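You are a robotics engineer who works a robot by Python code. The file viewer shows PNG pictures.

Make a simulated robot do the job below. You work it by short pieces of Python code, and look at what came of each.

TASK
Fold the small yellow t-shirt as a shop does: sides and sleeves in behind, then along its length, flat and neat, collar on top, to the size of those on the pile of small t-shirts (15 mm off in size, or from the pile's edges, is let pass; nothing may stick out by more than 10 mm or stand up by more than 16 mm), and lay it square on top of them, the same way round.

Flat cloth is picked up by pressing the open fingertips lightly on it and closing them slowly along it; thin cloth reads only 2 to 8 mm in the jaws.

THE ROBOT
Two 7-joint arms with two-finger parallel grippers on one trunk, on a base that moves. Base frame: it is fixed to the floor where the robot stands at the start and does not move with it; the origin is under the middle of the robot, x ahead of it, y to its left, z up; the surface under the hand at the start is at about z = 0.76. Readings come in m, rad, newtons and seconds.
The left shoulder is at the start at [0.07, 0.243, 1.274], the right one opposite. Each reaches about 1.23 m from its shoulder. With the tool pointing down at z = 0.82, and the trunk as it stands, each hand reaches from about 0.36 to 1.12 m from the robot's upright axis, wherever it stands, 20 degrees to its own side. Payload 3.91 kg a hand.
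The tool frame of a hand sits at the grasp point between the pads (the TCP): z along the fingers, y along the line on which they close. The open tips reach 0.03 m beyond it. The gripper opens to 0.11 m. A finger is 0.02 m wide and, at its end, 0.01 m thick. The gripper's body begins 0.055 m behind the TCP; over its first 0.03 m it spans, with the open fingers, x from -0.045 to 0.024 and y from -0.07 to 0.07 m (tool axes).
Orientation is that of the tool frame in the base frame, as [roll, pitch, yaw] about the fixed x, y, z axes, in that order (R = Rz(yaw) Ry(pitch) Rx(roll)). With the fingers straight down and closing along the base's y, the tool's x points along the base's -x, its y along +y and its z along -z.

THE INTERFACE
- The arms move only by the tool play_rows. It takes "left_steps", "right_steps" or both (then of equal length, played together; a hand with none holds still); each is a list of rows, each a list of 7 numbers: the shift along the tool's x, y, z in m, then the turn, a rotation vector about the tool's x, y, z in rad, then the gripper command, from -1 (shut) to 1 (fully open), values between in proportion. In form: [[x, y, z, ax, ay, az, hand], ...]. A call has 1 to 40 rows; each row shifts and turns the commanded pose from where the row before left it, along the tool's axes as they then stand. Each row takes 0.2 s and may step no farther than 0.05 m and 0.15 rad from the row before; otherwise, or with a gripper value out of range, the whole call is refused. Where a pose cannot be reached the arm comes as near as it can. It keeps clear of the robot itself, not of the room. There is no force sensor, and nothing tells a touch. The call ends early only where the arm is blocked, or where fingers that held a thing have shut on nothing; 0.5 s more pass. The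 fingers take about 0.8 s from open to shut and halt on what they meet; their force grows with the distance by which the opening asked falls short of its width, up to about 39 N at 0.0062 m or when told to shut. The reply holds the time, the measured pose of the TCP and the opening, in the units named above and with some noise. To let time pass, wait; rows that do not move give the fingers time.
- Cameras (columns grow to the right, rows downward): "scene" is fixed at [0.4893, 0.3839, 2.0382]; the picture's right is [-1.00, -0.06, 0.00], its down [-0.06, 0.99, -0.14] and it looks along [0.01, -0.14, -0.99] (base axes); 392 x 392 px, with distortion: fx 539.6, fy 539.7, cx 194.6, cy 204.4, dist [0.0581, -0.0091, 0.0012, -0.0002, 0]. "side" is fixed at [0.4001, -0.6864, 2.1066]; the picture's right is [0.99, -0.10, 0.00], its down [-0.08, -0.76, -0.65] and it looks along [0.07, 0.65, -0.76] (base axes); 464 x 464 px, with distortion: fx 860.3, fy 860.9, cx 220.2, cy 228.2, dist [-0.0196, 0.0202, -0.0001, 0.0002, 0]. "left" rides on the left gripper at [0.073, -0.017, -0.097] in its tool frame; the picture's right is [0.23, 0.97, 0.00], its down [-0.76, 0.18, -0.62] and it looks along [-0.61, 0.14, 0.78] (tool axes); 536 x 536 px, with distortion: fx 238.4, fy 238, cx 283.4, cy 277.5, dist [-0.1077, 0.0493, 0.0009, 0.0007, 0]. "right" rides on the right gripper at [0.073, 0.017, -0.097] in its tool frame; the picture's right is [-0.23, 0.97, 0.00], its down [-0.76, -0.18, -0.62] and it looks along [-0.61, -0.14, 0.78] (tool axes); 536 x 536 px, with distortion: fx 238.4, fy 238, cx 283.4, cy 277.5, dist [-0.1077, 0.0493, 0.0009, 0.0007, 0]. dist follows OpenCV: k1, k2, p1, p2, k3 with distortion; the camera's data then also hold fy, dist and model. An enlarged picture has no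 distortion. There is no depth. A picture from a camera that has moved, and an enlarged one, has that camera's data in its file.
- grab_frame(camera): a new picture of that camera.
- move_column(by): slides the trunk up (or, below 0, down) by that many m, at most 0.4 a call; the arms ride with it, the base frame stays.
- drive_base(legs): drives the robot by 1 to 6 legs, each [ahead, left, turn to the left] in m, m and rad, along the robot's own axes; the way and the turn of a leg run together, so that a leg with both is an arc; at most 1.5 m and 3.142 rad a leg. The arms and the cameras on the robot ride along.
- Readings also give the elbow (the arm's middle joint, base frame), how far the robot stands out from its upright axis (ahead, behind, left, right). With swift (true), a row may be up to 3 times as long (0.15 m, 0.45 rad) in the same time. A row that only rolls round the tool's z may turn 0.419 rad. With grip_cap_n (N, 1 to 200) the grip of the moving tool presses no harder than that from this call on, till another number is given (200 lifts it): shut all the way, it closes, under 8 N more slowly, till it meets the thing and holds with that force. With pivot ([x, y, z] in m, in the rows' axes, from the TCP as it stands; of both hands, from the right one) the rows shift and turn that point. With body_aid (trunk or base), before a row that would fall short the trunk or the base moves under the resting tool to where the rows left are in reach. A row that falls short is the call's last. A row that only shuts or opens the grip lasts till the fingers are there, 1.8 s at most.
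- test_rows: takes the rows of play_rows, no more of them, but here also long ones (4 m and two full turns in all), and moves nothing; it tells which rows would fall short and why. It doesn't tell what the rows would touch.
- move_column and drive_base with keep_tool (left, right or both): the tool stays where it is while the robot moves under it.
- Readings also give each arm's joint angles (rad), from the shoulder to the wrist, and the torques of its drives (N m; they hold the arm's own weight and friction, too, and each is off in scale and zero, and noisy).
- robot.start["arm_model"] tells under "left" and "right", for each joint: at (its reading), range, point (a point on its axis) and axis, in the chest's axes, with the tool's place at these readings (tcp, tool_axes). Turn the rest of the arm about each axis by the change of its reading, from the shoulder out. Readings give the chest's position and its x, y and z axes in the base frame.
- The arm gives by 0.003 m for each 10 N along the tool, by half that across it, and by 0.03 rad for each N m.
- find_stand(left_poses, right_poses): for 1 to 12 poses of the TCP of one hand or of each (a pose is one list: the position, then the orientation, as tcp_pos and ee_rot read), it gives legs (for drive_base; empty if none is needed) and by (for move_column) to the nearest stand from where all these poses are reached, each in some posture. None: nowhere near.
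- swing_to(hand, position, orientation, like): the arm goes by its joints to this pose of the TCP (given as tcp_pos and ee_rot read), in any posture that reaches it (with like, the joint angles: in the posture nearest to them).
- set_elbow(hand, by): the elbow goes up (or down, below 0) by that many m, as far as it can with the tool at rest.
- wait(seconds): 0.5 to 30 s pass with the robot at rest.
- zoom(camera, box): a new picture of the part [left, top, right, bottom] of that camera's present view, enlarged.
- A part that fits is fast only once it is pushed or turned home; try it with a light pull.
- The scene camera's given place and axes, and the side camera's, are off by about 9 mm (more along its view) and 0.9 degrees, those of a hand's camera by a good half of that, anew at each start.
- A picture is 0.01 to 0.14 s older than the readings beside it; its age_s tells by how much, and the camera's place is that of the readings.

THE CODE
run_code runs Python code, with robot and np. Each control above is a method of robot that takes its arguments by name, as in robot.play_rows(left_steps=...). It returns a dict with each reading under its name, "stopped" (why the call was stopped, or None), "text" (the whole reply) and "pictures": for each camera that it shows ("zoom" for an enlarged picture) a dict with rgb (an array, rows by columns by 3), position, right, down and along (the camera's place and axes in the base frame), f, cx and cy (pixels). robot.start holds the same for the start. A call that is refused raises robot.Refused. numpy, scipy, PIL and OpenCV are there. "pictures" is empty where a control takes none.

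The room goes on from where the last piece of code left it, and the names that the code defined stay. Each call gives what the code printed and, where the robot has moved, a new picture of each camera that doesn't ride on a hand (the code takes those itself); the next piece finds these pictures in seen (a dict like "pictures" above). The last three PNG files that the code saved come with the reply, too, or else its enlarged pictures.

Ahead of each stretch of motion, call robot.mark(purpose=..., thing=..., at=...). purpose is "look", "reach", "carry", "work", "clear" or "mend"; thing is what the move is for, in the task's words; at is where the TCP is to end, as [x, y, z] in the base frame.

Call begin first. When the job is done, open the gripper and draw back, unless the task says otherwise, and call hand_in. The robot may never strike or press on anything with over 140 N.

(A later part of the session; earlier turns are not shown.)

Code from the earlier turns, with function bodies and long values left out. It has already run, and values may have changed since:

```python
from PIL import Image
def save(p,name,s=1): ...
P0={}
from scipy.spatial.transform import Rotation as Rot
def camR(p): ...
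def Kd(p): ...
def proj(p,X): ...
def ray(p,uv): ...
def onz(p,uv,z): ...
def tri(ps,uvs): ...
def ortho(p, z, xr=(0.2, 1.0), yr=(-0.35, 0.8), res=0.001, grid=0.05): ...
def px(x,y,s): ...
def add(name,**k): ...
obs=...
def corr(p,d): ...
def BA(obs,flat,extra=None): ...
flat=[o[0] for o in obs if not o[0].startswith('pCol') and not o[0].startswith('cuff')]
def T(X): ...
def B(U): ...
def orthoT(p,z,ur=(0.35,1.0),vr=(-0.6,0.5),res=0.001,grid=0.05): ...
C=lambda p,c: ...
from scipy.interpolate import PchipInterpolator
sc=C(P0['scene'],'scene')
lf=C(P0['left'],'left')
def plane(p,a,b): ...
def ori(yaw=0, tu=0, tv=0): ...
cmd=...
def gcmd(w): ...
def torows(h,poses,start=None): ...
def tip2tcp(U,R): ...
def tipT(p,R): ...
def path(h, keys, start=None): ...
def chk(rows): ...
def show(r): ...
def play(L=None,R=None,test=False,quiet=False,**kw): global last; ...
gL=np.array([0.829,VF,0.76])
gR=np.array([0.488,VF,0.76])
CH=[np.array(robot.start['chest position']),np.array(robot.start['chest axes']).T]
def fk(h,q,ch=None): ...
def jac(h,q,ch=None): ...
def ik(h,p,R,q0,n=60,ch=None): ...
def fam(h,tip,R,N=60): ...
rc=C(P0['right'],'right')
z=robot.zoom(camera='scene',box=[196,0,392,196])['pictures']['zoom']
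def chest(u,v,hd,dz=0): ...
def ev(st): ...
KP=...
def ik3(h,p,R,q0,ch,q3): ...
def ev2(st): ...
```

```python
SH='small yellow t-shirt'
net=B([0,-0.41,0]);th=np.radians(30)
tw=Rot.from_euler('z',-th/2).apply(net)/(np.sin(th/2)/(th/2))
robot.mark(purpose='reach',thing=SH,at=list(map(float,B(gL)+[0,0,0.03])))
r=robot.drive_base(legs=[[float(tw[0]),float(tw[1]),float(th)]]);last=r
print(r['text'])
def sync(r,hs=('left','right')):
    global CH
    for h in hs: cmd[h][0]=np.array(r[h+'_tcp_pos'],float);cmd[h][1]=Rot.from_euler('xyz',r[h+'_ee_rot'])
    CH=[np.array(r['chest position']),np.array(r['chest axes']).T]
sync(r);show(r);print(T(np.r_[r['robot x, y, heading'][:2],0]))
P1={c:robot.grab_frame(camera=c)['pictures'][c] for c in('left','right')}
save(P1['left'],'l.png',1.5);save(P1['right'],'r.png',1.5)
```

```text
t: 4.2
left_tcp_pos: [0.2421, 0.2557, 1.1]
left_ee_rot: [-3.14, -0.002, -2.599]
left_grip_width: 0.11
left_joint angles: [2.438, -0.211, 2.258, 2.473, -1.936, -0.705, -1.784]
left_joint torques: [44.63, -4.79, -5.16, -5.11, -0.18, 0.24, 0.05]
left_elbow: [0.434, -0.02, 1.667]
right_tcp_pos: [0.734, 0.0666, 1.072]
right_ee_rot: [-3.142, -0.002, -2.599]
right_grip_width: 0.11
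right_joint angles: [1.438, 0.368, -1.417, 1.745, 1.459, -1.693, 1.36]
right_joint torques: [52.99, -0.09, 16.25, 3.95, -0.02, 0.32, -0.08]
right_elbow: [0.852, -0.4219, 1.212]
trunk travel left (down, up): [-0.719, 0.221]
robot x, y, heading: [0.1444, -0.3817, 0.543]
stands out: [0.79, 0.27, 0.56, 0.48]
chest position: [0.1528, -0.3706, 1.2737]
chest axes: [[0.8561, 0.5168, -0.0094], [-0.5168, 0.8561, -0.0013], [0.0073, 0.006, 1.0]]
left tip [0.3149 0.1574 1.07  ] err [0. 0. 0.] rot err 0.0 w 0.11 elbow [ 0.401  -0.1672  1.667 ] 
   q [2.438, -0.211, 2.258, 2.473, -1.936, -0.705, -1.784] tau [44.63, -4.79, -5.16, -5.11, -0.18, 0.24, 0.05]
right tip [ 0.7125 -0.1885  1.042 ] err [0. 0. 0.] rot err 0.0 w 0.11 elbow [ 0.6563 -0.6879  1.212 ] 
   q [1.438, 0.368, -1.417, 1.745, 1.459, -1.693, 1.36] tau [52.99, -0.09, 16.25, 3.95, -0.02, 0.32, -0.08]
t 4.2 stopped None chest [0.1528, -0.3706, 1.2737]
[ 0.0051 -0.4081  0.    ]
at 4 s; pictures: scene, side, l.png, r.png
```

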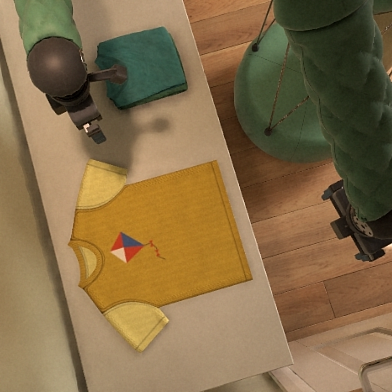

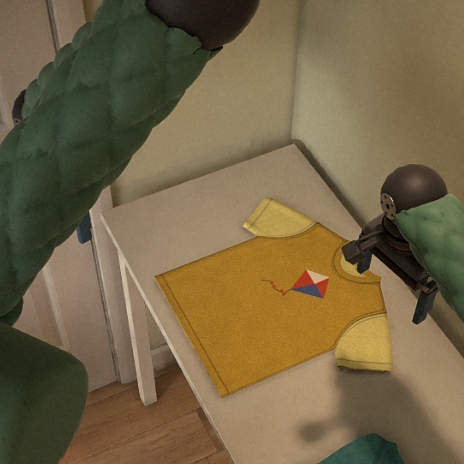

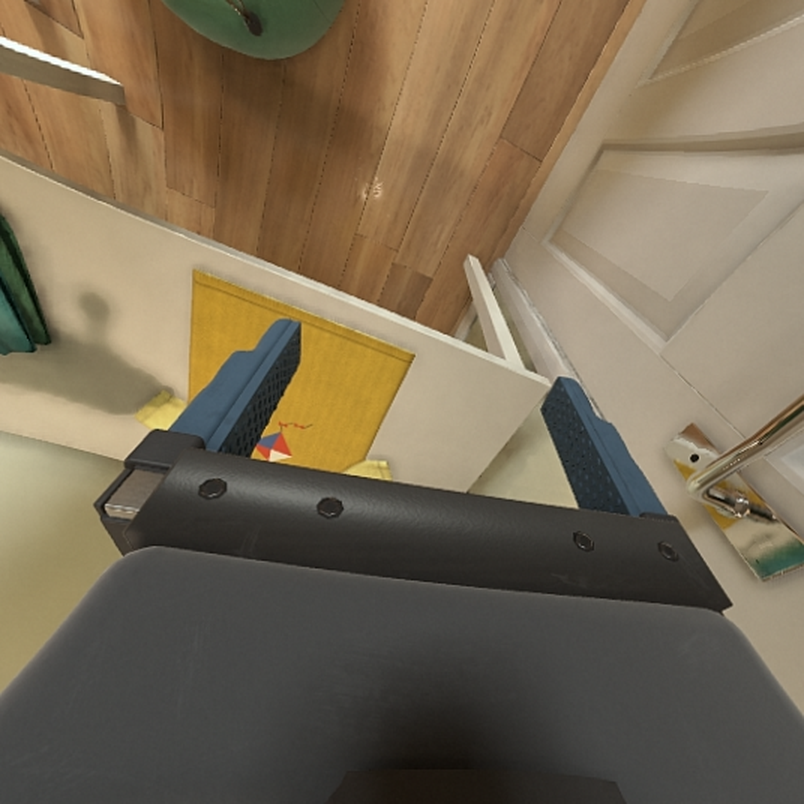

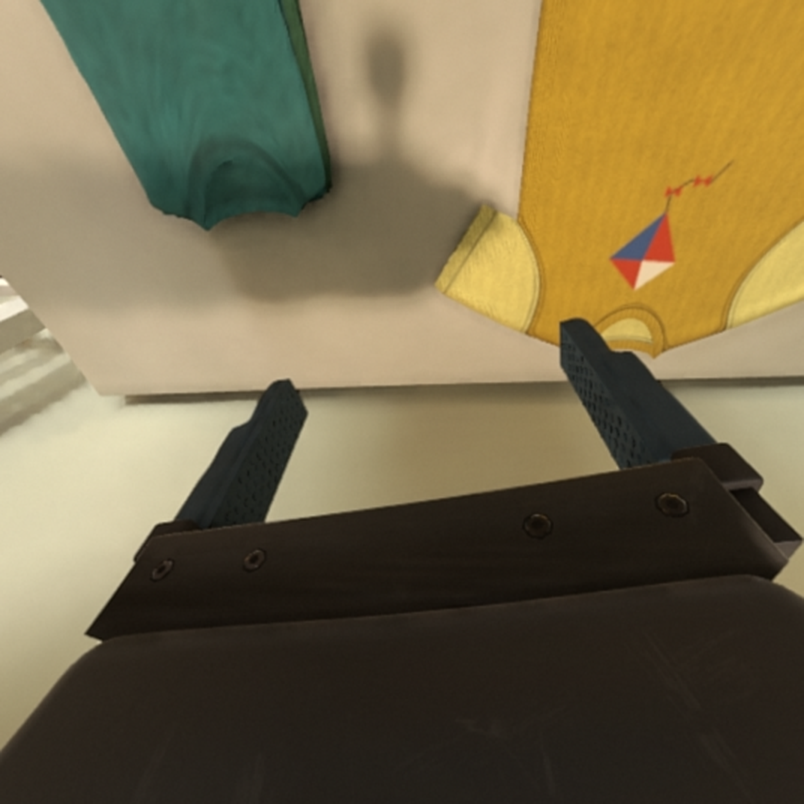

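```python
lf1=C(P1['left'],'left')
def onv(p,uv,v):
    d=T(ray(p,uv));c=T(p['position']);return c+d*((v-c[1])/d[:,1])[:,None]
print('plate',onv(lf1,[px(693,457,1.5),px(735,503,1.5),px(790,575,1.5)],0.47))
for v in(0.40,0.42):print('lever',onv(lf1,[px(695,487,1.5),px(800,408,1.5)],v))
print('door foot',T(onz(lf1,[px(640,10,1.5),px(500,255,1.5)],0)))
Zp=robot.zoom(camera='scene',box=[85,10,195,120])['pictures']['zoom']
Zr=robot.zoom(camera='right',box=[20,0,240,220])['pictures']['zoom']
Zs=robot.zoom(camera='scene',box=[55,150,265,360])['pictures']['zoom']
Zr2=robot.zoom(camera='right',box=[280,0,536,256])['pictures']['zoom']
a=orthoT(C(Zp,'scene'),0.787,(0.44,0.76),(-0.5,-0.22),0.0005,0.02);b=orthoT(C(Zr,'right'),0.787,(0.44,0.76),(-0.5,-0.22),0.0005,0.02)
Image.fromarray(np.hstack([a,b])).save('a.png');save(Zs,'b.png',2.5);save(Zr2,'c.png',2)
```

```text
plate [[0.3587 0.47   0.9583]
 [0.3556 0.47   1.0176]
 [0.3596 0.47   1.0789]]
lever [[0.3484 0.4    1.029 ]
 [0.2658 0.4    1.0261]]
lever [[0.3559 0.42   1.0164]
 [0.2673 0.42   1.0133]]
door foot [[-0.17    0.4682  0.    ]
 [ 0.4163  0.4579  0.    ]]
at 4 s; pictures: a.png, b.png, c.png
```

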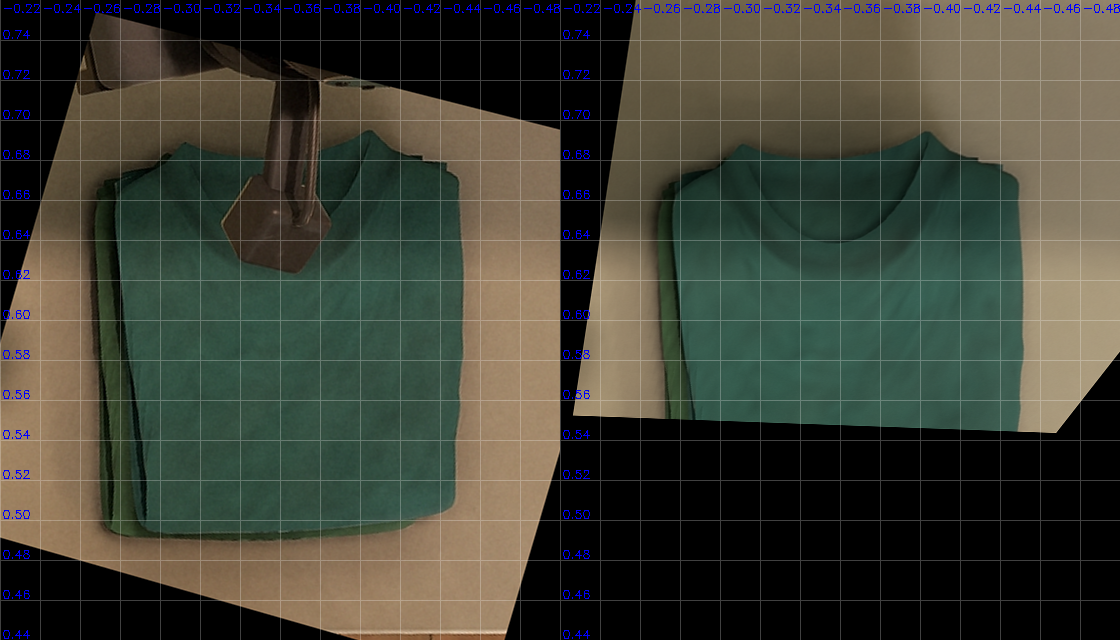

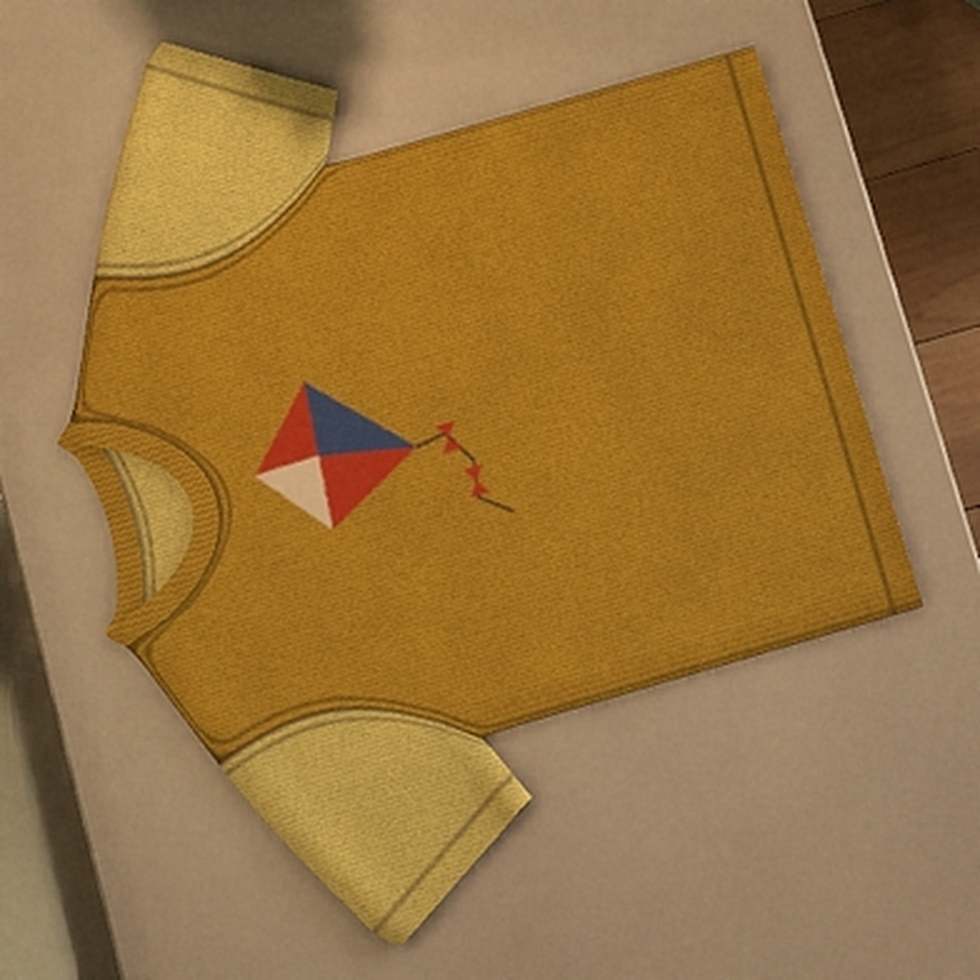

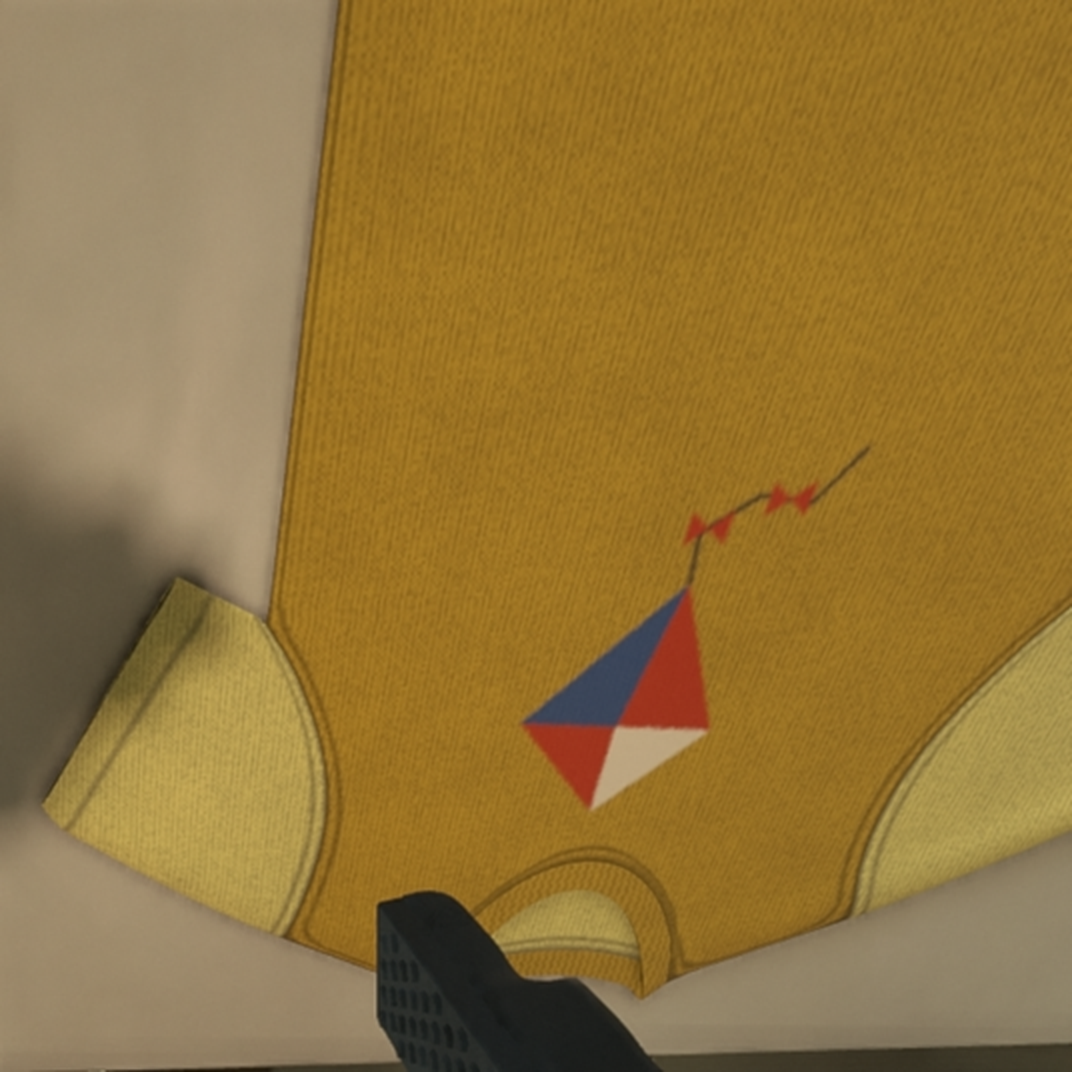

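```python
Rl=ori(0);p=tip2tcp([0.78,0.04,0.92],Rl)
q,e,pts=ik3('left',p,Rl,[1.0,0.7,-1.3,1.5,-1.9,1.4,-2.4],CH,-1.3);print(q,e,T(pts[3]))
robot.mark(purpose='reach',thing=SH,at=list(map(float,B(gL)+[0,0,0.03])))
try:
    r=robot.swing_to(hand='left',position=list(map(float,p)),orientation=list(map(float,Rl.as_euler('xyz'))),like=list(map(float,q)));last=r
    print(r['text']);cmd['left'][:2]=[p,Rl];show(r)
except robot.Refused as ex: print('refused',ex)
```

```text
[ 1.2162  0.7843 -1.3     1.5696 -1.8196  1.5861 -2.5864] 6.853877121838209e-07 [0.3367 0.2726 1.1415]
refused it found no way there; nothing moved
at 4 s; pictures: scene, side
```

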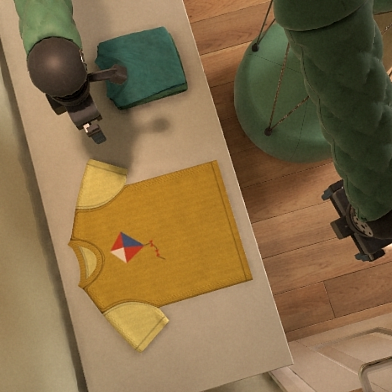

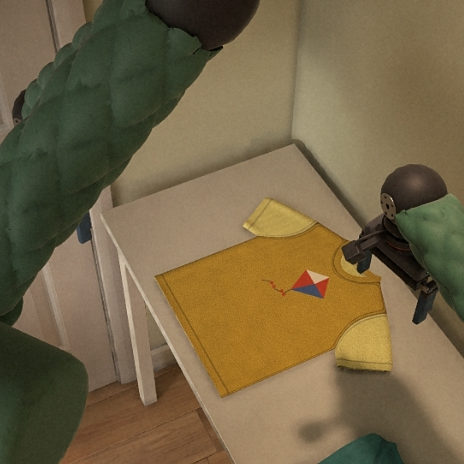

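```python
done=False
for tip,Rl,q0,q3 in [([0.78,0.04,0.92],ori(0),[0.7,0.6,-0.8,1.5,0.9,-1.6,0.4],-0.8),
                     ([0.76,0.2,0.93],ori(0),[0.7,0.6,-0.8,1.5,-2.2,1.6,-2.6],-0.8),
                     ([0.76,0.2,0.93],ori(0),[0.7,0.6,-0.5,1.5,0.7,-1.6,0.2],-0.5)]:
    p=tip2tcp(tip,Rl);q,e,pts=ik3('left',p,Rl,q0,CH,q3);print(q,e,T(pts[3]))
    try:
        r=robot.swing_to(hand='left',position=list(map(float,p)),orientation=list(map(float,Rl.as_euler('xyz'))),like=list(map(float,q)));last=r
        print(r['text']);cmd['left'][:2]=[p,Rl];show(r);done=True;break
    except robot.Refused as ex: print('refused',ex)
```

```text
[ 0.9051  0.6484 -0.8     1.5692  1.0314 -1.8552  0.4422] 9.110691056780882e-06 [0.3285 0.2186 1.0182]
refused it found no way there; nothing moved
[ 0.9329  0.8238 -0.8     1.4669 -2.0238  1.776  -2.9055] 4.608109256175395e-08 [0.2738 0.2826 1.0642]
refused it found no way there; nothing moved
[ 0.7916  0.6882 -0.5     1.4665  0.8983 -1.931   0.1341] 1.1690191599254838e-08 [0.2851 0.2348 0.9957]
t: 14.2
left_tcp_pos: [0.646, 0.4493, 0.9577]
left_ee_rot: [3.142, 0.002, -2.789]
left_grip_width: 0.11
left_joint angles: [0.775, 0.698, -0.48, 1.506, 0.901, -1.943, 0.15]
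left_joint torques: [63.68, 22.14, 13.25, 11.61, -0.07, 0.22, 0.01]
left_elbow: [0.18, 0.318, 0.994]
right_tcp_pos: [0.7343, 0.0665, 1.0718]
right_ee_rot: [-3.142, -0.002, -2.599]
right_grip_width: 0.11
right_joint angles: [1.438, 0.374, -1.415, 1.751, 1.459, -1.693, 1.36]
right_joint torques: [54.03, -0.93, 17.26, 3.89, -0.07, 0.25, -0.21]
right_elbow: [0.852, -0.424, 1.212]
trunk travel left (down, up): [-0.719, 0.221]
robot x, y, heading: [0.1443, -0.3816, 0.543]
stands out: [0.92, 0.27, 0.68, 0.48]
chest position: [0.1533, -0.3683, 1.2735]
chest axes: [[0.856, 0.5168, -0.0106], [-0.5169, 0.8561, -0.0026], [0.0078, 0.0077, 0.9999]]
left tip [0.7608 0.2012 0.9277] err [ 0.0007  0.0013 -0.0023] rot err 0.0041 w 0.11 elbow [0.2779 0.2373 0.994 ] 
   q [0.775, 0.698, -0.48, 1.506, 0.901, -1.943, 0.15] tau [63.68, 22.14, 13.25, 11.61, -0.07, 0.22, 0.01]
right tip [ 0.7127 -0.1887  1.0418] err [ 0.0002 -0.0002 -0.0002] rot err 0.0 w 0.11 elbow [ 0.6556 -0.6898  1.212 ] 
   q [1.438, 0.374, -1.415, 1.751, 1.459, -1.693, 1.36] tau [54.03, -0.93, 17.26, 3.89, -0.07, 0.25, -0.21]
t 14.2 stopped None chest [0.1533, -0.3683, 1.2735]
at 14 s; pictures: scene, side
```

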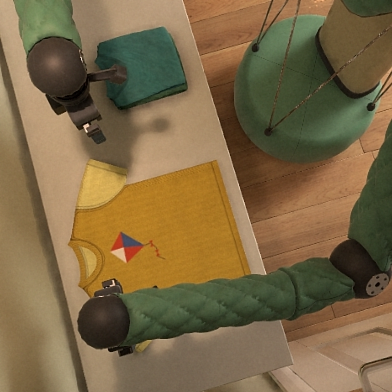

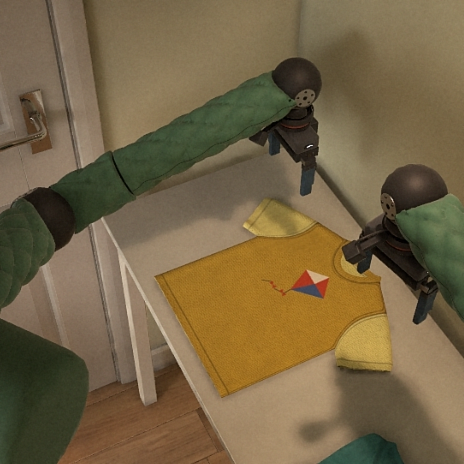

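```python
Zl2=robot.zoom(camera='left',box=[0,0,400,400])['pictures']['zoom']
sync(last)
W1=0.044
L=path('left',[(12,gL+[0,0,0.045],ori(0),gcmd(W1))])
R=path('right',[(7,[0.56,-0.08,0.90],ori(-3),0.1),(12,gR+[0,0,0.045],ori(0),gcmd(W1))])
r=play(L,R,test=True)
if not any('fall short' in k for k in r):
    robot.mark(purpose='reach',thing=SH,at=list(map(float,B(gL)+[0,0,0.03])))
    r=play(L,R)
    Zl3=robot.zoom(camera='left',box=[130,60,430,360])['pictures']['zoom']
    Zr3=robot.zoom(camera='right',box=[130,60,430,360])['pictures']['zoom']
    save(Zl2,'a.png',2);save(Zl3,'b.png',2);save(Zr3,'c.png',2)
```

```text
{'left_steps': (12, np.float64(0.0224), np.float64(0.0)), 'right_steps': (12, np.float64(0.0377), np.float64(0.035))}
every row is in reach
{'left_steps': (12, np.float64(0.0224), np.float64(0.0)), 'right_steps': (12, np.float64(0.0377), np.float64(0.035))}
left tip [ 0.8271 -0.0291  0.8077] err [-0.0019 -0.0009  0.0027] rot err 0.0078 w 0.0436 elbow [0.3558 0.1472 0.964 ] 
   q [0.834, 0.49, -0.815, 1.433, 0.876, -1.758, 0.422] tau [68.37, 10.52, 13.02, 11.94, -0.03, 0.23, 0.04]
right tip [ 0.4871 -0.0293  0.8059] err [-0.0009 -0.0014  0.0009] rot err 0.0039 w 0.0439 elbow [ 0.6065 -0.5177  1.061 ] 
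   q [1.169, 0.04, -1.648, 1.724, 1.148, -1.541, 1.902] tau [47.8, -8.33, 16.98, 7.66, 0.0, 0.17, -0.05]
t 17.8 stopped None chest [0.1527, -0.3683, 1.2739]
at 18 s; pictures: scene, side, a.png, b.png, c.png
```

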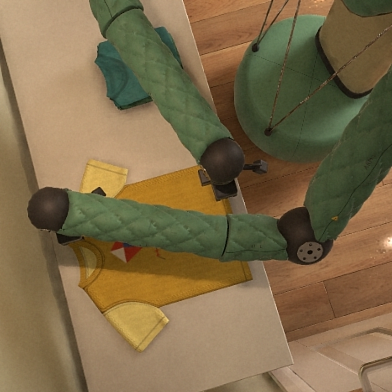

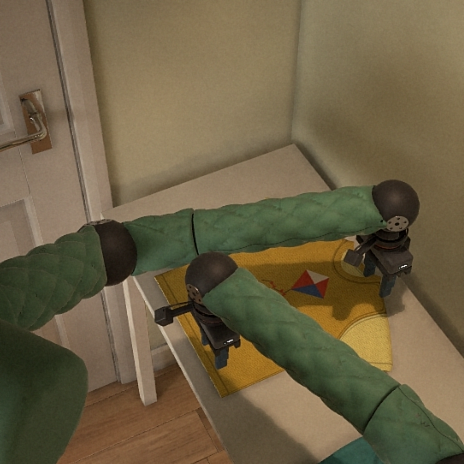

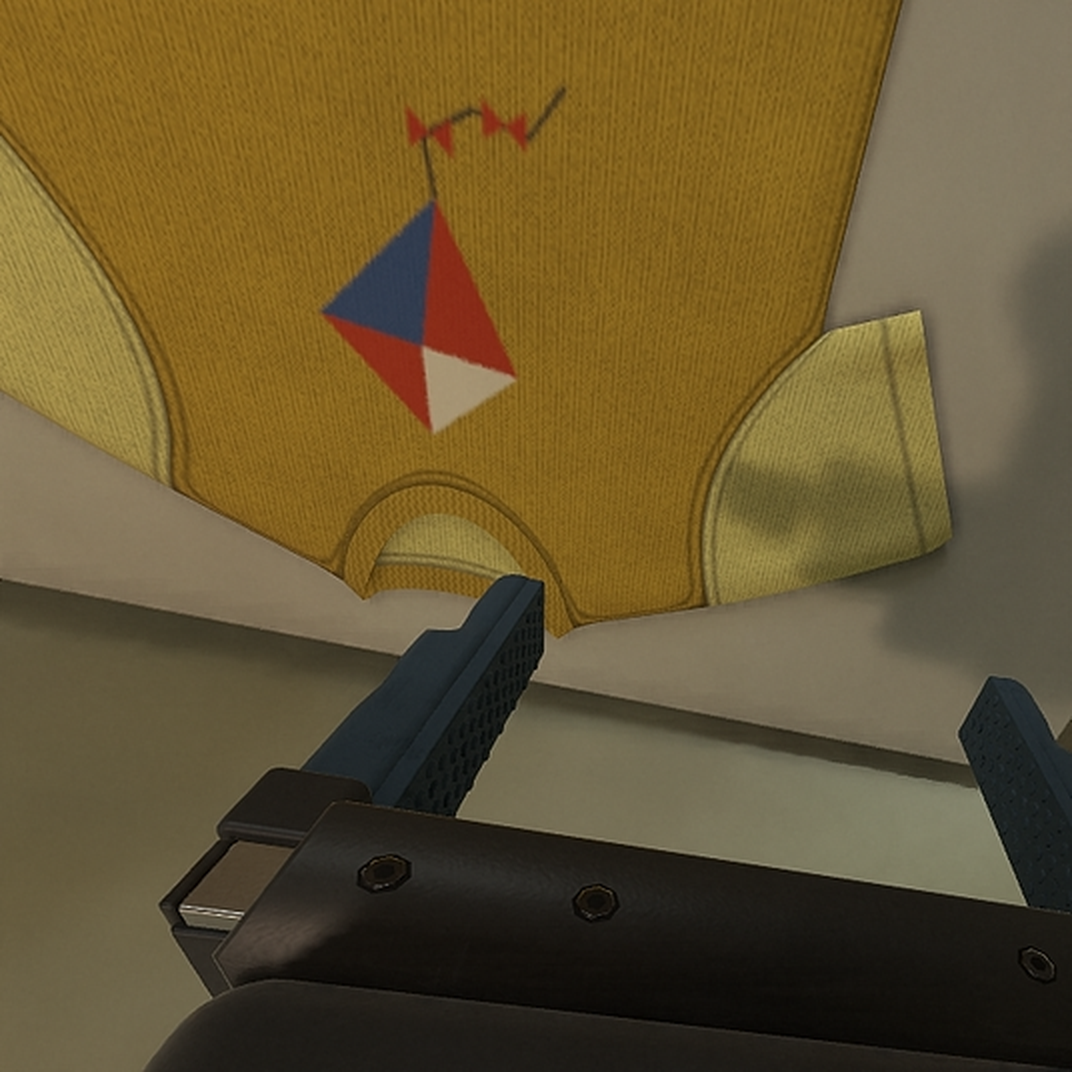

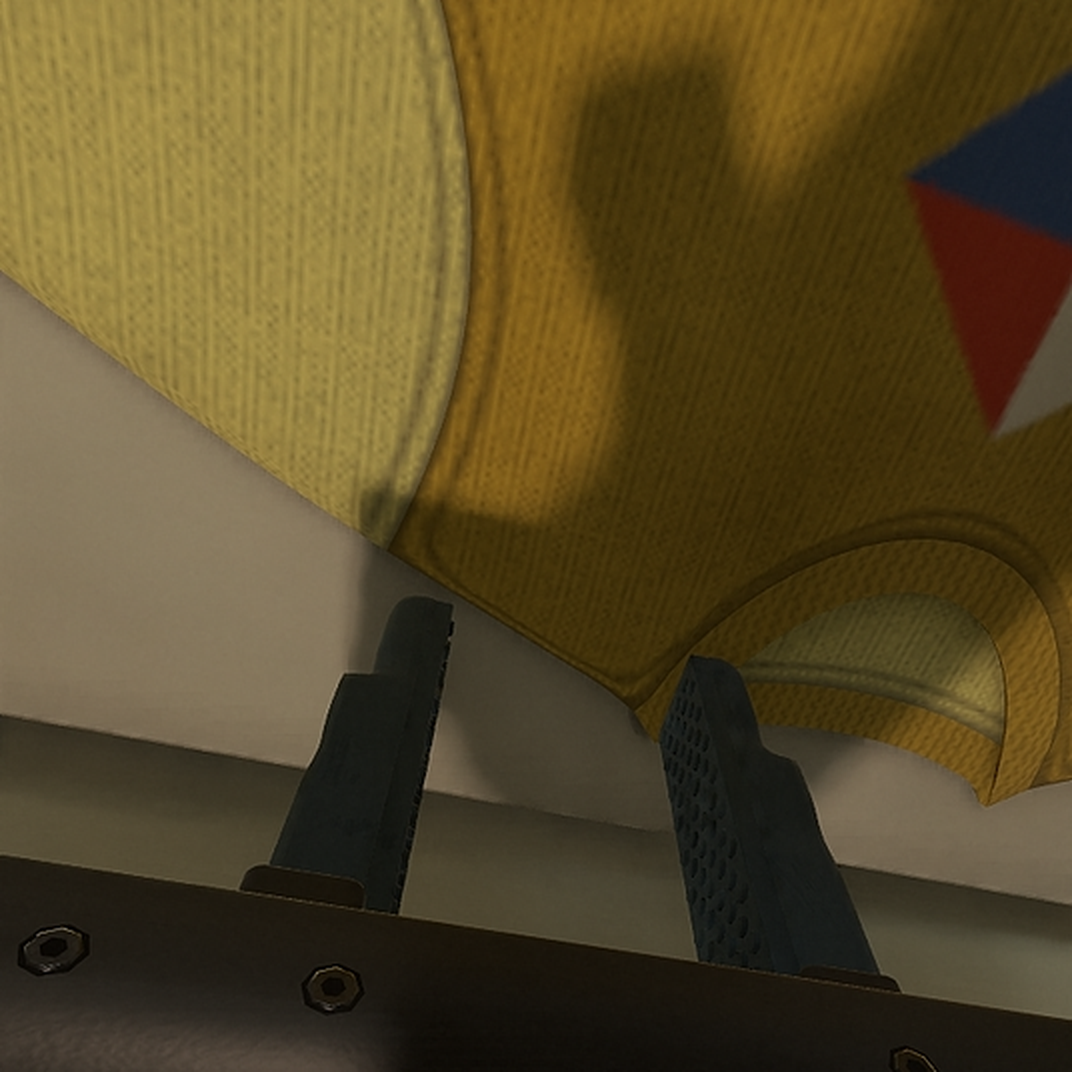

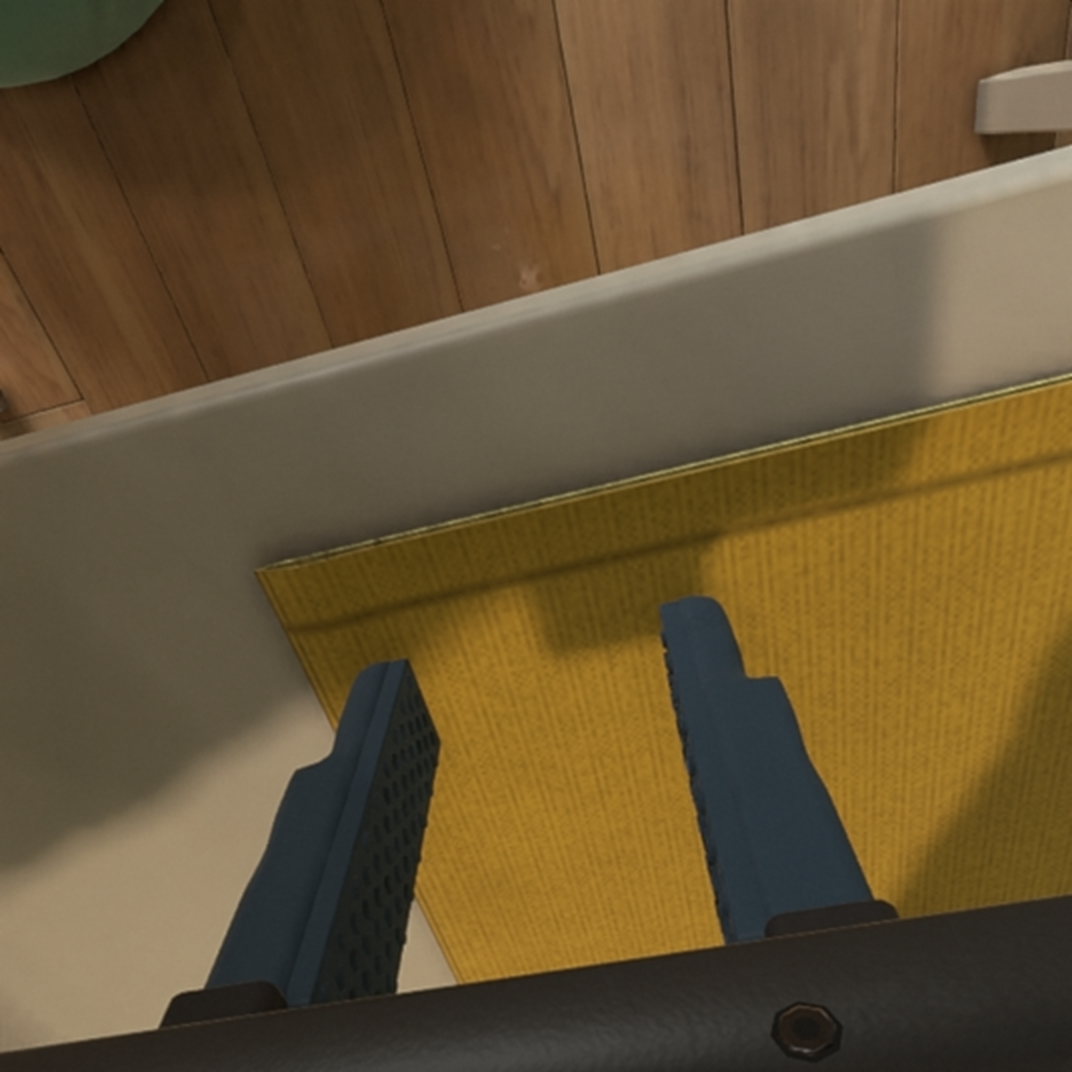

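```python
def addp(c,p,s,**k):
    for n,xy in k.items(): obs.append((n,c,p,px(*xy,s)))
addp('scene',Zs,2.5,hemR=(754,46),hemL=(922,604))
addp('right',Zr2,2,kT=(689,584),kR=(523,723),kL=(709,729),kU=(591,810),pitR=(268,621),cuffRlo=(176,576),cuffRup=(43,803),shR=(287,938),colL=(645,998),shL=(852,917))
addp('left',Zl2,2,kT=(436,201),kR=(322,312),kL=(517,379),kU=(433,434),pitL=(825,331),cuffLlo=(919,310),cuffLup=(952,540),shL=(707,605),shR=(172,487),colR=(365,600),colL=(561,638))
addp('left',Zl3,2,kR=(908,177),kU=(995,438),shR=(388,549),colL=(990,806))
addp('right',Zr3,2,hemR=(257,571))
CD,LM=BA(obs,flat)
for k in CD:print(k,CD[k])
for k in LM:print(k,T(LM[k]))
res=[(n,c,np.round(proj(C(p,c),LM[n])-uv,1)) for n,c,p,uv in obs]
print([r for r in res if np.abs(r[2]).max()>1.5])
# fingertip check
for h,z,pix in(('left',Zl3,[(453,604),(692,656),(661,735)]),('right',Zr3,[(407,659),(440,742),(660,604)])):
    Rm=Rot.from_euler('xyz',last[h+'_ee_rot']);pm=np.array(last[h+'_tcp_pos']);c=C(z,h)
    d=Rm.inv().apply(ray(c,[px(*q,2) for q in pix]));o=Rm.inv().apply(c['position']-pm)
    print(h,o+d*((0.03-o[2])/d[:,2])[:,None])
```

```text
cost 26.688780177460963 z 0.7634461373833644 +- 0.0029713539278059097
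scene [-0.0023 -0.0014 -0.0099 -0.0096  0.0117  0.0028]
side [-0.0009 -0.0003 -0.0001 -0.005   0.0017 -0.0091]
left [-0.0027 -0.0008 -0.0083  0.0046  0.0035  0.0015]
right [-0.0003 -0.0025  0.0009 -0.0043  0.0025 -0.0038]
colL [0.8699 0.1098 0.7615]
colR [0.8698 0.0084 0.7625]
cuffLlo [0.6852 0.2449 0.7654]
cuffLup [0.7665 0.2963 0.764 ]
cuffRlo [ 0.6849 -0.1293  0.7652]
cuffRup [ 0.7658 -0.1798  0.7638]
hemL [0.4705 0.2083 0.7631]
hemR [ 0.4701 -0.0913  0.7633]
kL [0.7463 0.089  0.7638]
kR [0.741  0.0131 0.7636]
kT [0.6953 0.0609 0.7636]
kU [0.7769 0.0521 0.7638]
pColL [ 0.6851 -0.3106  0.7917]
pColR [ 0.6917 -0.4074  0.7842]
pitL [0.7004 0.2103 0.7638]
pitR [ 0.7012 -0.0936  0.7633]
shL [0.8298 0.1866 0.7639]
shR [ 0.8301 -0.0694  0.7643]
[('pitR', 'left', array([0.3, 1.9])), ('shL', 'scene', array([-0.4, -1.7]))]
left [[ 0.009  -0.0227  0.03  ]
 [ 0.0088  0.023   0.03  ]
 [-0.01    0.0231  0.03  ]]
right [[ 0.0099 -0.0235  0.03  ]
 [-0.0087 -0.0234  0.03  ]
 [ 0.0101  0.0219  0.03  ]]
at 18 s; pictures: none, as the robot has not moved
```

```python
def meas(r,h): 
    R=Rot.from_euler('xyz',r[h+'_ee_rot']);return tipT(r[h+'_tcp_pos'],R),R
def absorb(r,hs=('left','right')):
    # take the measured pose as the commanded one (free air only)
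    for h in hs: cmd[h][0]=np.array(r[h+'_tcp_pos'],float);cmd[h][1]=Rot.from_euler('xyz',r[h+'_ee_rot'])
def fz(r,r0,h):
    ch=[np.array(r['chest position']),np.array(r['chest axes']).T]
    J=jac(h,r[h+'_joint angles'],ch)[0][:3]
    dt=np.array(r[h+'_joint torques'])-np.array(r0[h+'_joint torques'])
    return np.linalg.lstsq(J.T,-dt,rcond=None)[0]
absorb(last)
gL=np.array([0.828,-0.0283,0.768]);gR=np.array([0.484,-0.0283,0.768])
r0=play(path('left',[(4,gL,ori(0),gcmd(W1))]),path('right',[(4,gR,ori(0),gcmd(W1))]))
for z in (0.766,0.764,0.762):
    gL[2]=gR[2]=z
    r=play(path('left',[(1,gL,ori(0),gcmd(W1))]),path('right',[(1,gR,ori(0),gcmd(W1))]),quiet=True)
    print(z,[(meas(r,h)[0],np.round(fz(r,r0,h),1)) for h in('left','right')])
def hz(name='a.png',box=[170,130,400,360],s=1.3):
    global HZ
    HZ={h:robot.zoom(camera=h,box=box)['pictures']['zoom'] for h in('left','right')}
    im=Image.fromarray(np.hstack([HZ['left']['rgb'],HZ['right']['rgb']]));im.resize((int(im.width*s),int(im.height*s)),Image.LANCZOS).save(name)
hz()
```

```text
{'left_steps': (4, np.float64(0.0099), np.float64(0.002)), 'right_steps': (4, np.float64(0.0095), np.float64(0.001))}
left tip [ 0.8279 -0.0279  0.7676] err [ 0.0002  0.0003 -0.0004] rot err 0.0096 w 0.0436 elbow [0.3518 0.1391 0.953 ] 
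   q [0.812, 0.476, -0.833, 1.388, 0.848, -1.71, 0.403] tau [67.96, 10.37, 12.93, 12.75, -0.06, 0.27, 0.01]
right tip [ 0.4845 -0.0282  0.7678] err [ 0.0005 -0.     -0.0002] rot err 0.0039 w 0.0439 elbow [ 0.5987 -0.5159  1.045 ] 
   q [1.141, 0.035, -1.686, 1.689, 1.117, -1.499, 1.892] tau [44.84, -8.3, 15.9, 9.7, 0.07, 0.48, -0.25]
t 19.1 stopped None chest [0.1527, -0.368, 1.2733]
0.766 [(array([ 0.8274, -0.0277,  0.7657]), array([-2.7,  0.5,  1. ])), (array([ 0.4846, -0.0284,  0.7661]), array([-0.1, -0.9,  0.2]))]
0.764 [(array([ 0.828 , -0.0278,  0.7638]), array([ 1.3,  1.1, -1. ])), (array([ 0.4841, -0.0283,  0.7645]), array([-0.3, -2.5, -0.3]))]
0.762 [(array([ 0.8274, -0.0276,  0.7625]), array([-0.4, -0.5,  1.3])), (array([ 0.4843, -0.0283,  0.7634]), array([-1.4, -3.3,  4.4]))]
at 21 s; pictures: scene, side, a.png
```

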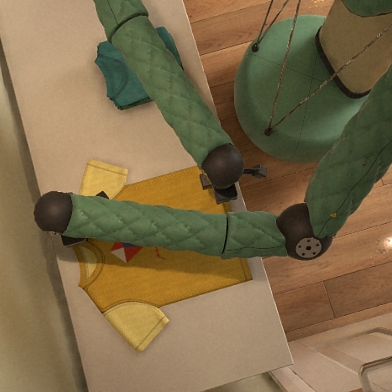

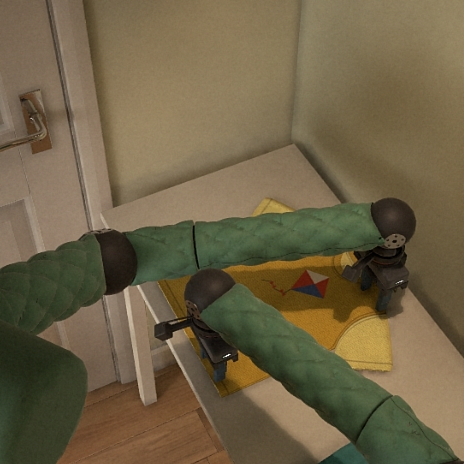

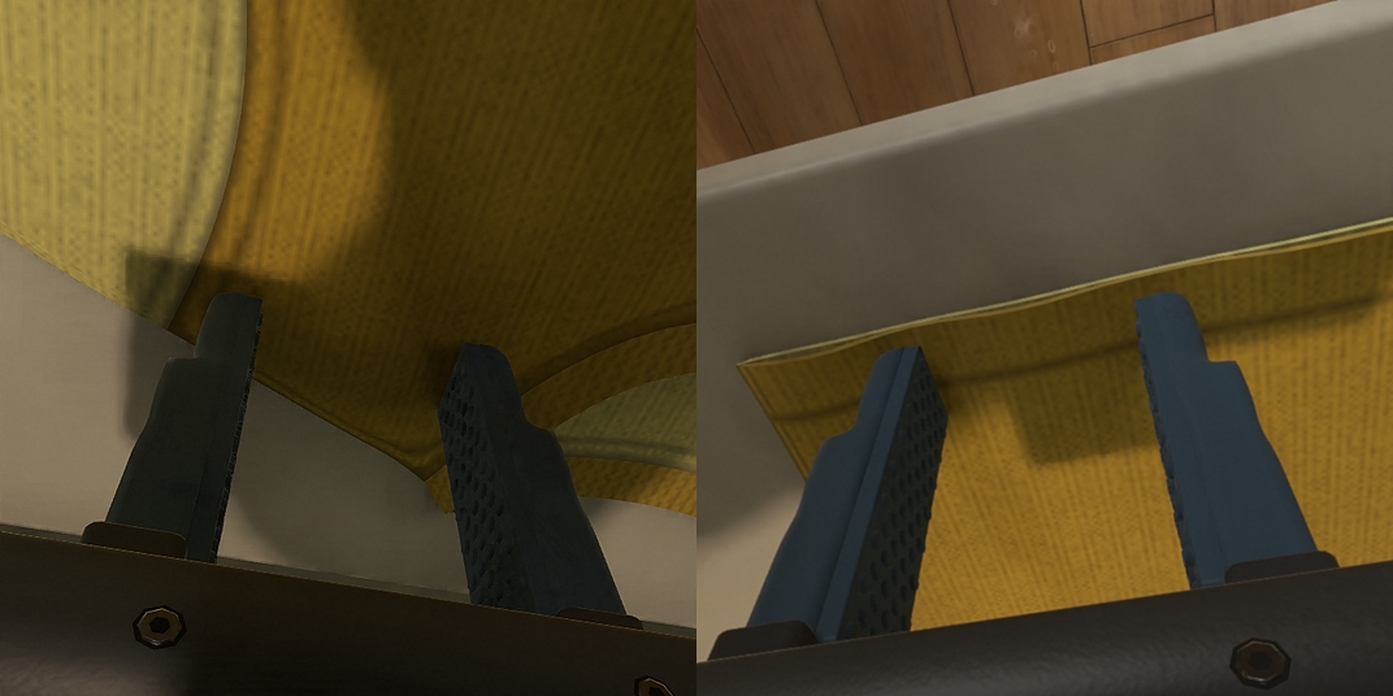

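```python
gL[2]=0.7607;gR[2]=0.7615
robot.mark(purpose='work',thing=SH,at=list(map(float,B(gL)+[0,0,0.03])))
r=play(path('left',[(1,gL,ori(0),gcmd(W1)),(9,gL,ori(0),-1),(11,gL,ori(0),-1)]),path('right',[(1,gR,ori(0),gcmd(W1)),(9,gR,ori(0),-1),(11,gR,ori(0),-1)]))
hz()
```

```text
{'left_steps': (11, np.float64(0.0013), np.float64(0.0)), 'right_steps': (11, np.float64(0.0005), np.float64(0.0))}
left tip [ 0.8279 -0.0279  0.7622] err [-0.0001  0.0005  0.0015] rot err 0.0055 w 0.0047 elbow [0.3502 0.1375 0.95  ] 
   q [0.805, 0.475, -0.829, 1.382, 0.845, -1.698, 0.408] tau [62.96, 9.97, 11.44, 11.3, 0.04, 0.07, 0.12]
right tip [ 0.4843 -0.0283  0.7634] err [0.0004 0.0001 0.0019] rot err 0.0044 w 0.0049 elbow [ 0.5971 -0.5142  1.042 ] 
   q [1.134, 0.031, -1.686, 1.679, 1.115, -1.501, 1.887] tau [43.65, -9.36, 13.33, 8.55, -0.05, 0.53, -0.28]
t 28.4 stopped None chest [0.1522, -0.369, 1.2734]
at 28 s; pictures: scene, side, a.png
```

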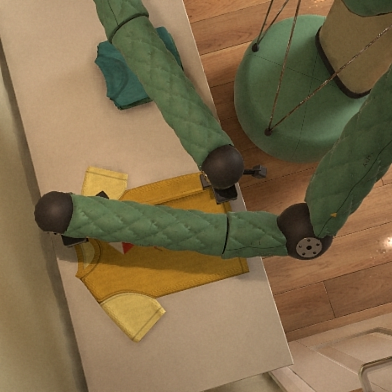

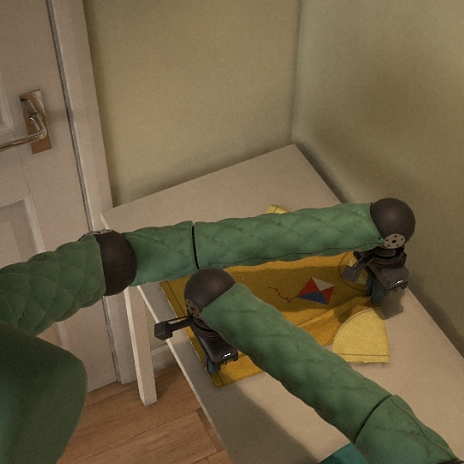

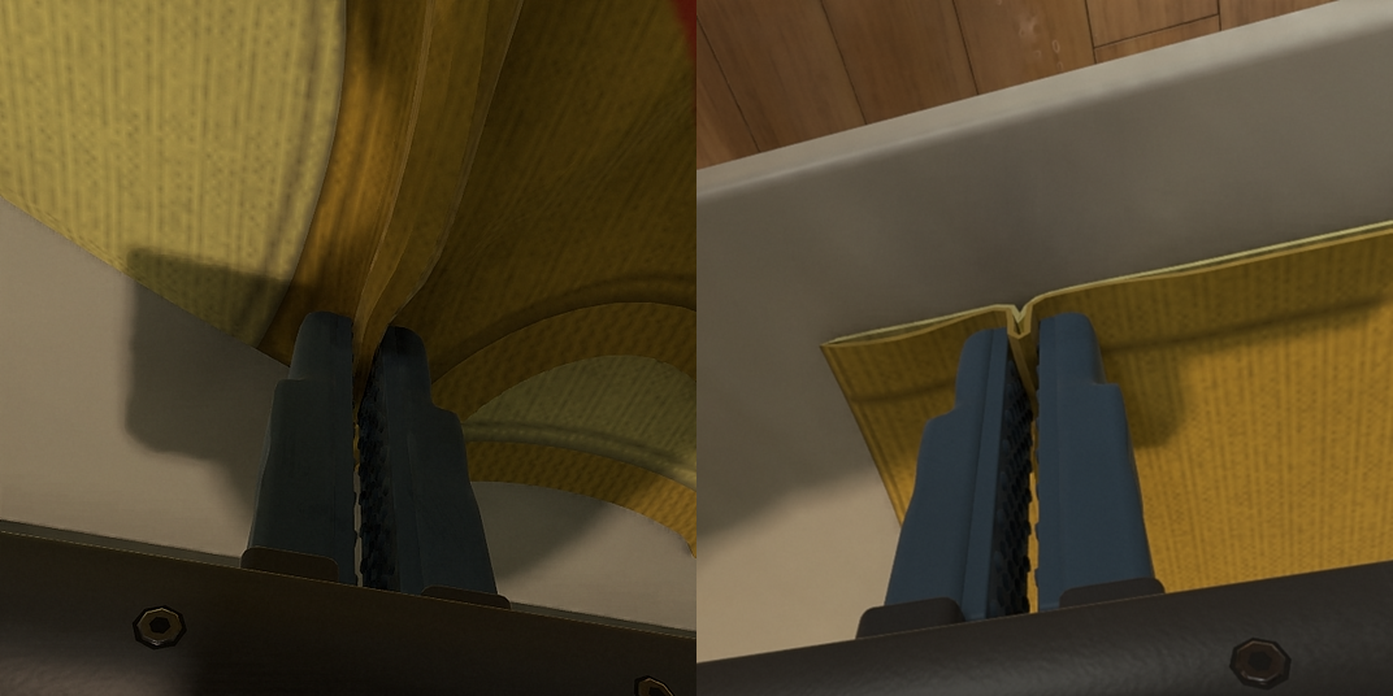

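```python
def pair(keys,half,g=-1,yl=0,yr=0):
    # keys: (row, mid u, mid v, z, theta deg, lean deg, dhalf)
    k=np.array(keys,float);f=PchipInterpolator(k[:,0],k[:,1:]);L=[];R=[]
    for i in range(1,int(k[-1,0])+1):
        u,v,z,th,lam,dh=f(i);c,s=np.cos(np.radians(th)),np.sin(np.radians(th))
        for out,sg,y in((L,1,yl),(R,-1,yr)):
            S=ori(th+y,-lam*s,lam*c);out.append((tip2tcp([u+sg*(half+dh)*c,v+sg*(half+dh)*s,z],S),S,g))
    return L,R
L,R=pair([(0,.656,-.0283,.7612,0,0,0),(2,.656,-.026,.79,0,0,0.0005),(8,.656,0.02,.97,8,0,0.0015),(13,.675,0.03,1.085,35,5,0.0015),(19,.76,-0.015,1.105,72,15,0.0015),(25,.845,-0.045,1.105,90,25,0.0015)],0.172)
r=play(L,R,test=True)
if not any('fall short' in k for k in r):
    robot.mark(purpose='work',thing=SH,at=list(map(float,L[-1][0])))
    r=play(L,R);hz(box=[0,0,536,536])
```

```text
{'left_steps': (25, np.float64(0.0373), np.float64(0.124)), 'right_steps': (25, np.float64(0.0386), np.float64(0.124))}
every row is in reach
{'left_steps': (25, np.float64(0.0373), np.float64(0.124)), 'right_steps': (25, np.float64(0.0386), np.float64(0.124))}
left tip [0.8457 0.1265 1.1057] err [ 0.0007 -0.0021  0.0007] rot err 0.0062 w 0.0045 elbow [0.3044 0.2925 1.137 ] 
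   q [1.141, 0.84, -0.86, 1.642, 1.1, -1.553, 1.981] tau [65.72, 14.89, 16.0, 5.82, -0.19, 0.48, -0.01]
right tip [ 0.8442 -0.2178  1.1058] err [-0.0007  0.0008  0.0008] rot err 0.0074 w 0.0031 elbow [ 0.6546 -0.7161  1.315 ] 
   q [1.653, 0.422, -1.602, 1.707, 1.203, -1.525, -0.084] tau [55.38, 1.28, 17.37, 2.01, -0.56, 0.26, -0.21]
t 34.5 stopped None chest [0.1539, -0.3682, 1.2739]
at 35 s; pictures: scene, side, a.png
```

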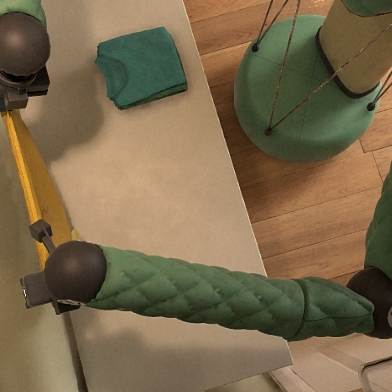

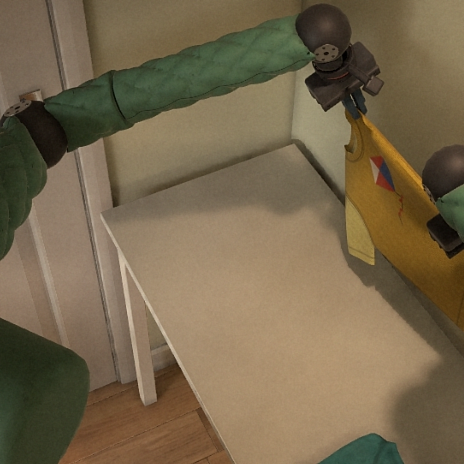

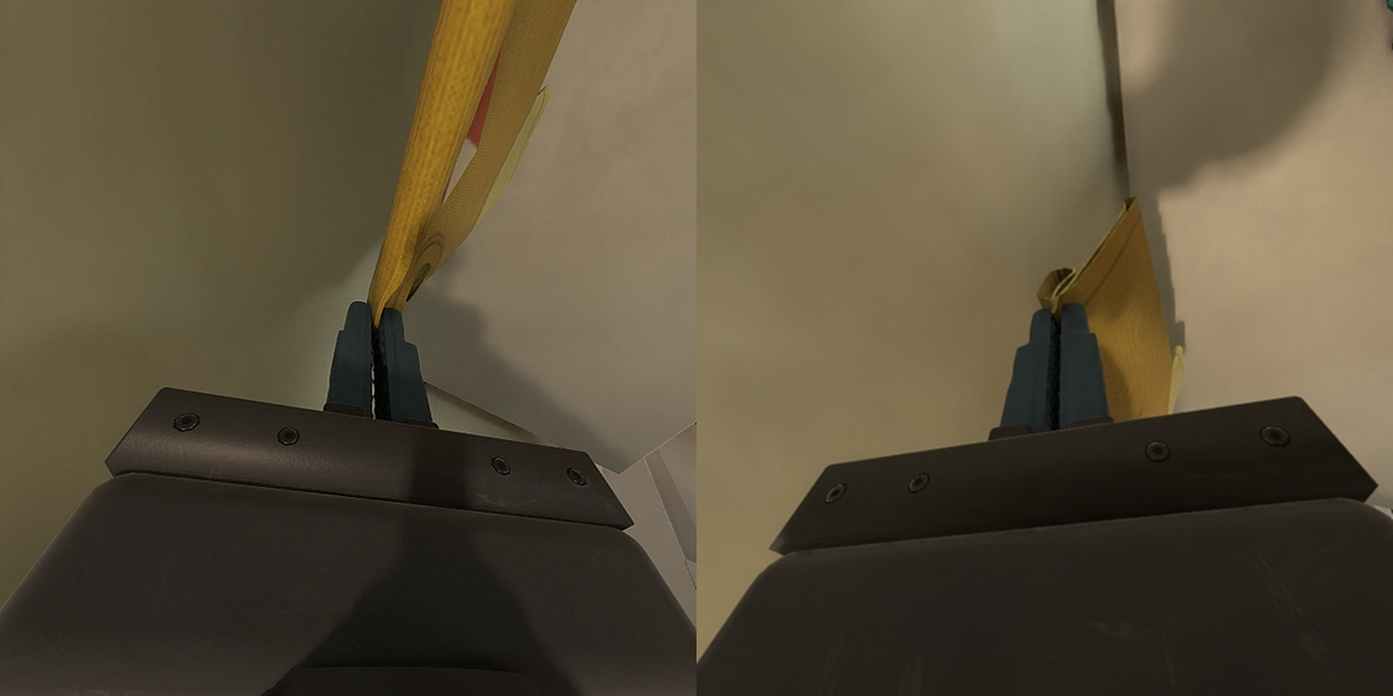

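```python
z=robot.zoom(camera='right',box=[240,140,380,280])['pictures']['zoom'];save(z,'a.png',1.8)
z=robot.zoom(camera='left',box=[250,40,470,260])['pictures']['zoom'];save(z,'b.png',1.8)
z=robot.zoom(camera='side',box=[270,90,464,330])['pictures']['zoom'];save(z,'c.png',1.8)
```

```text
at 35 s; pictures: a.png, b.png, c.png
```

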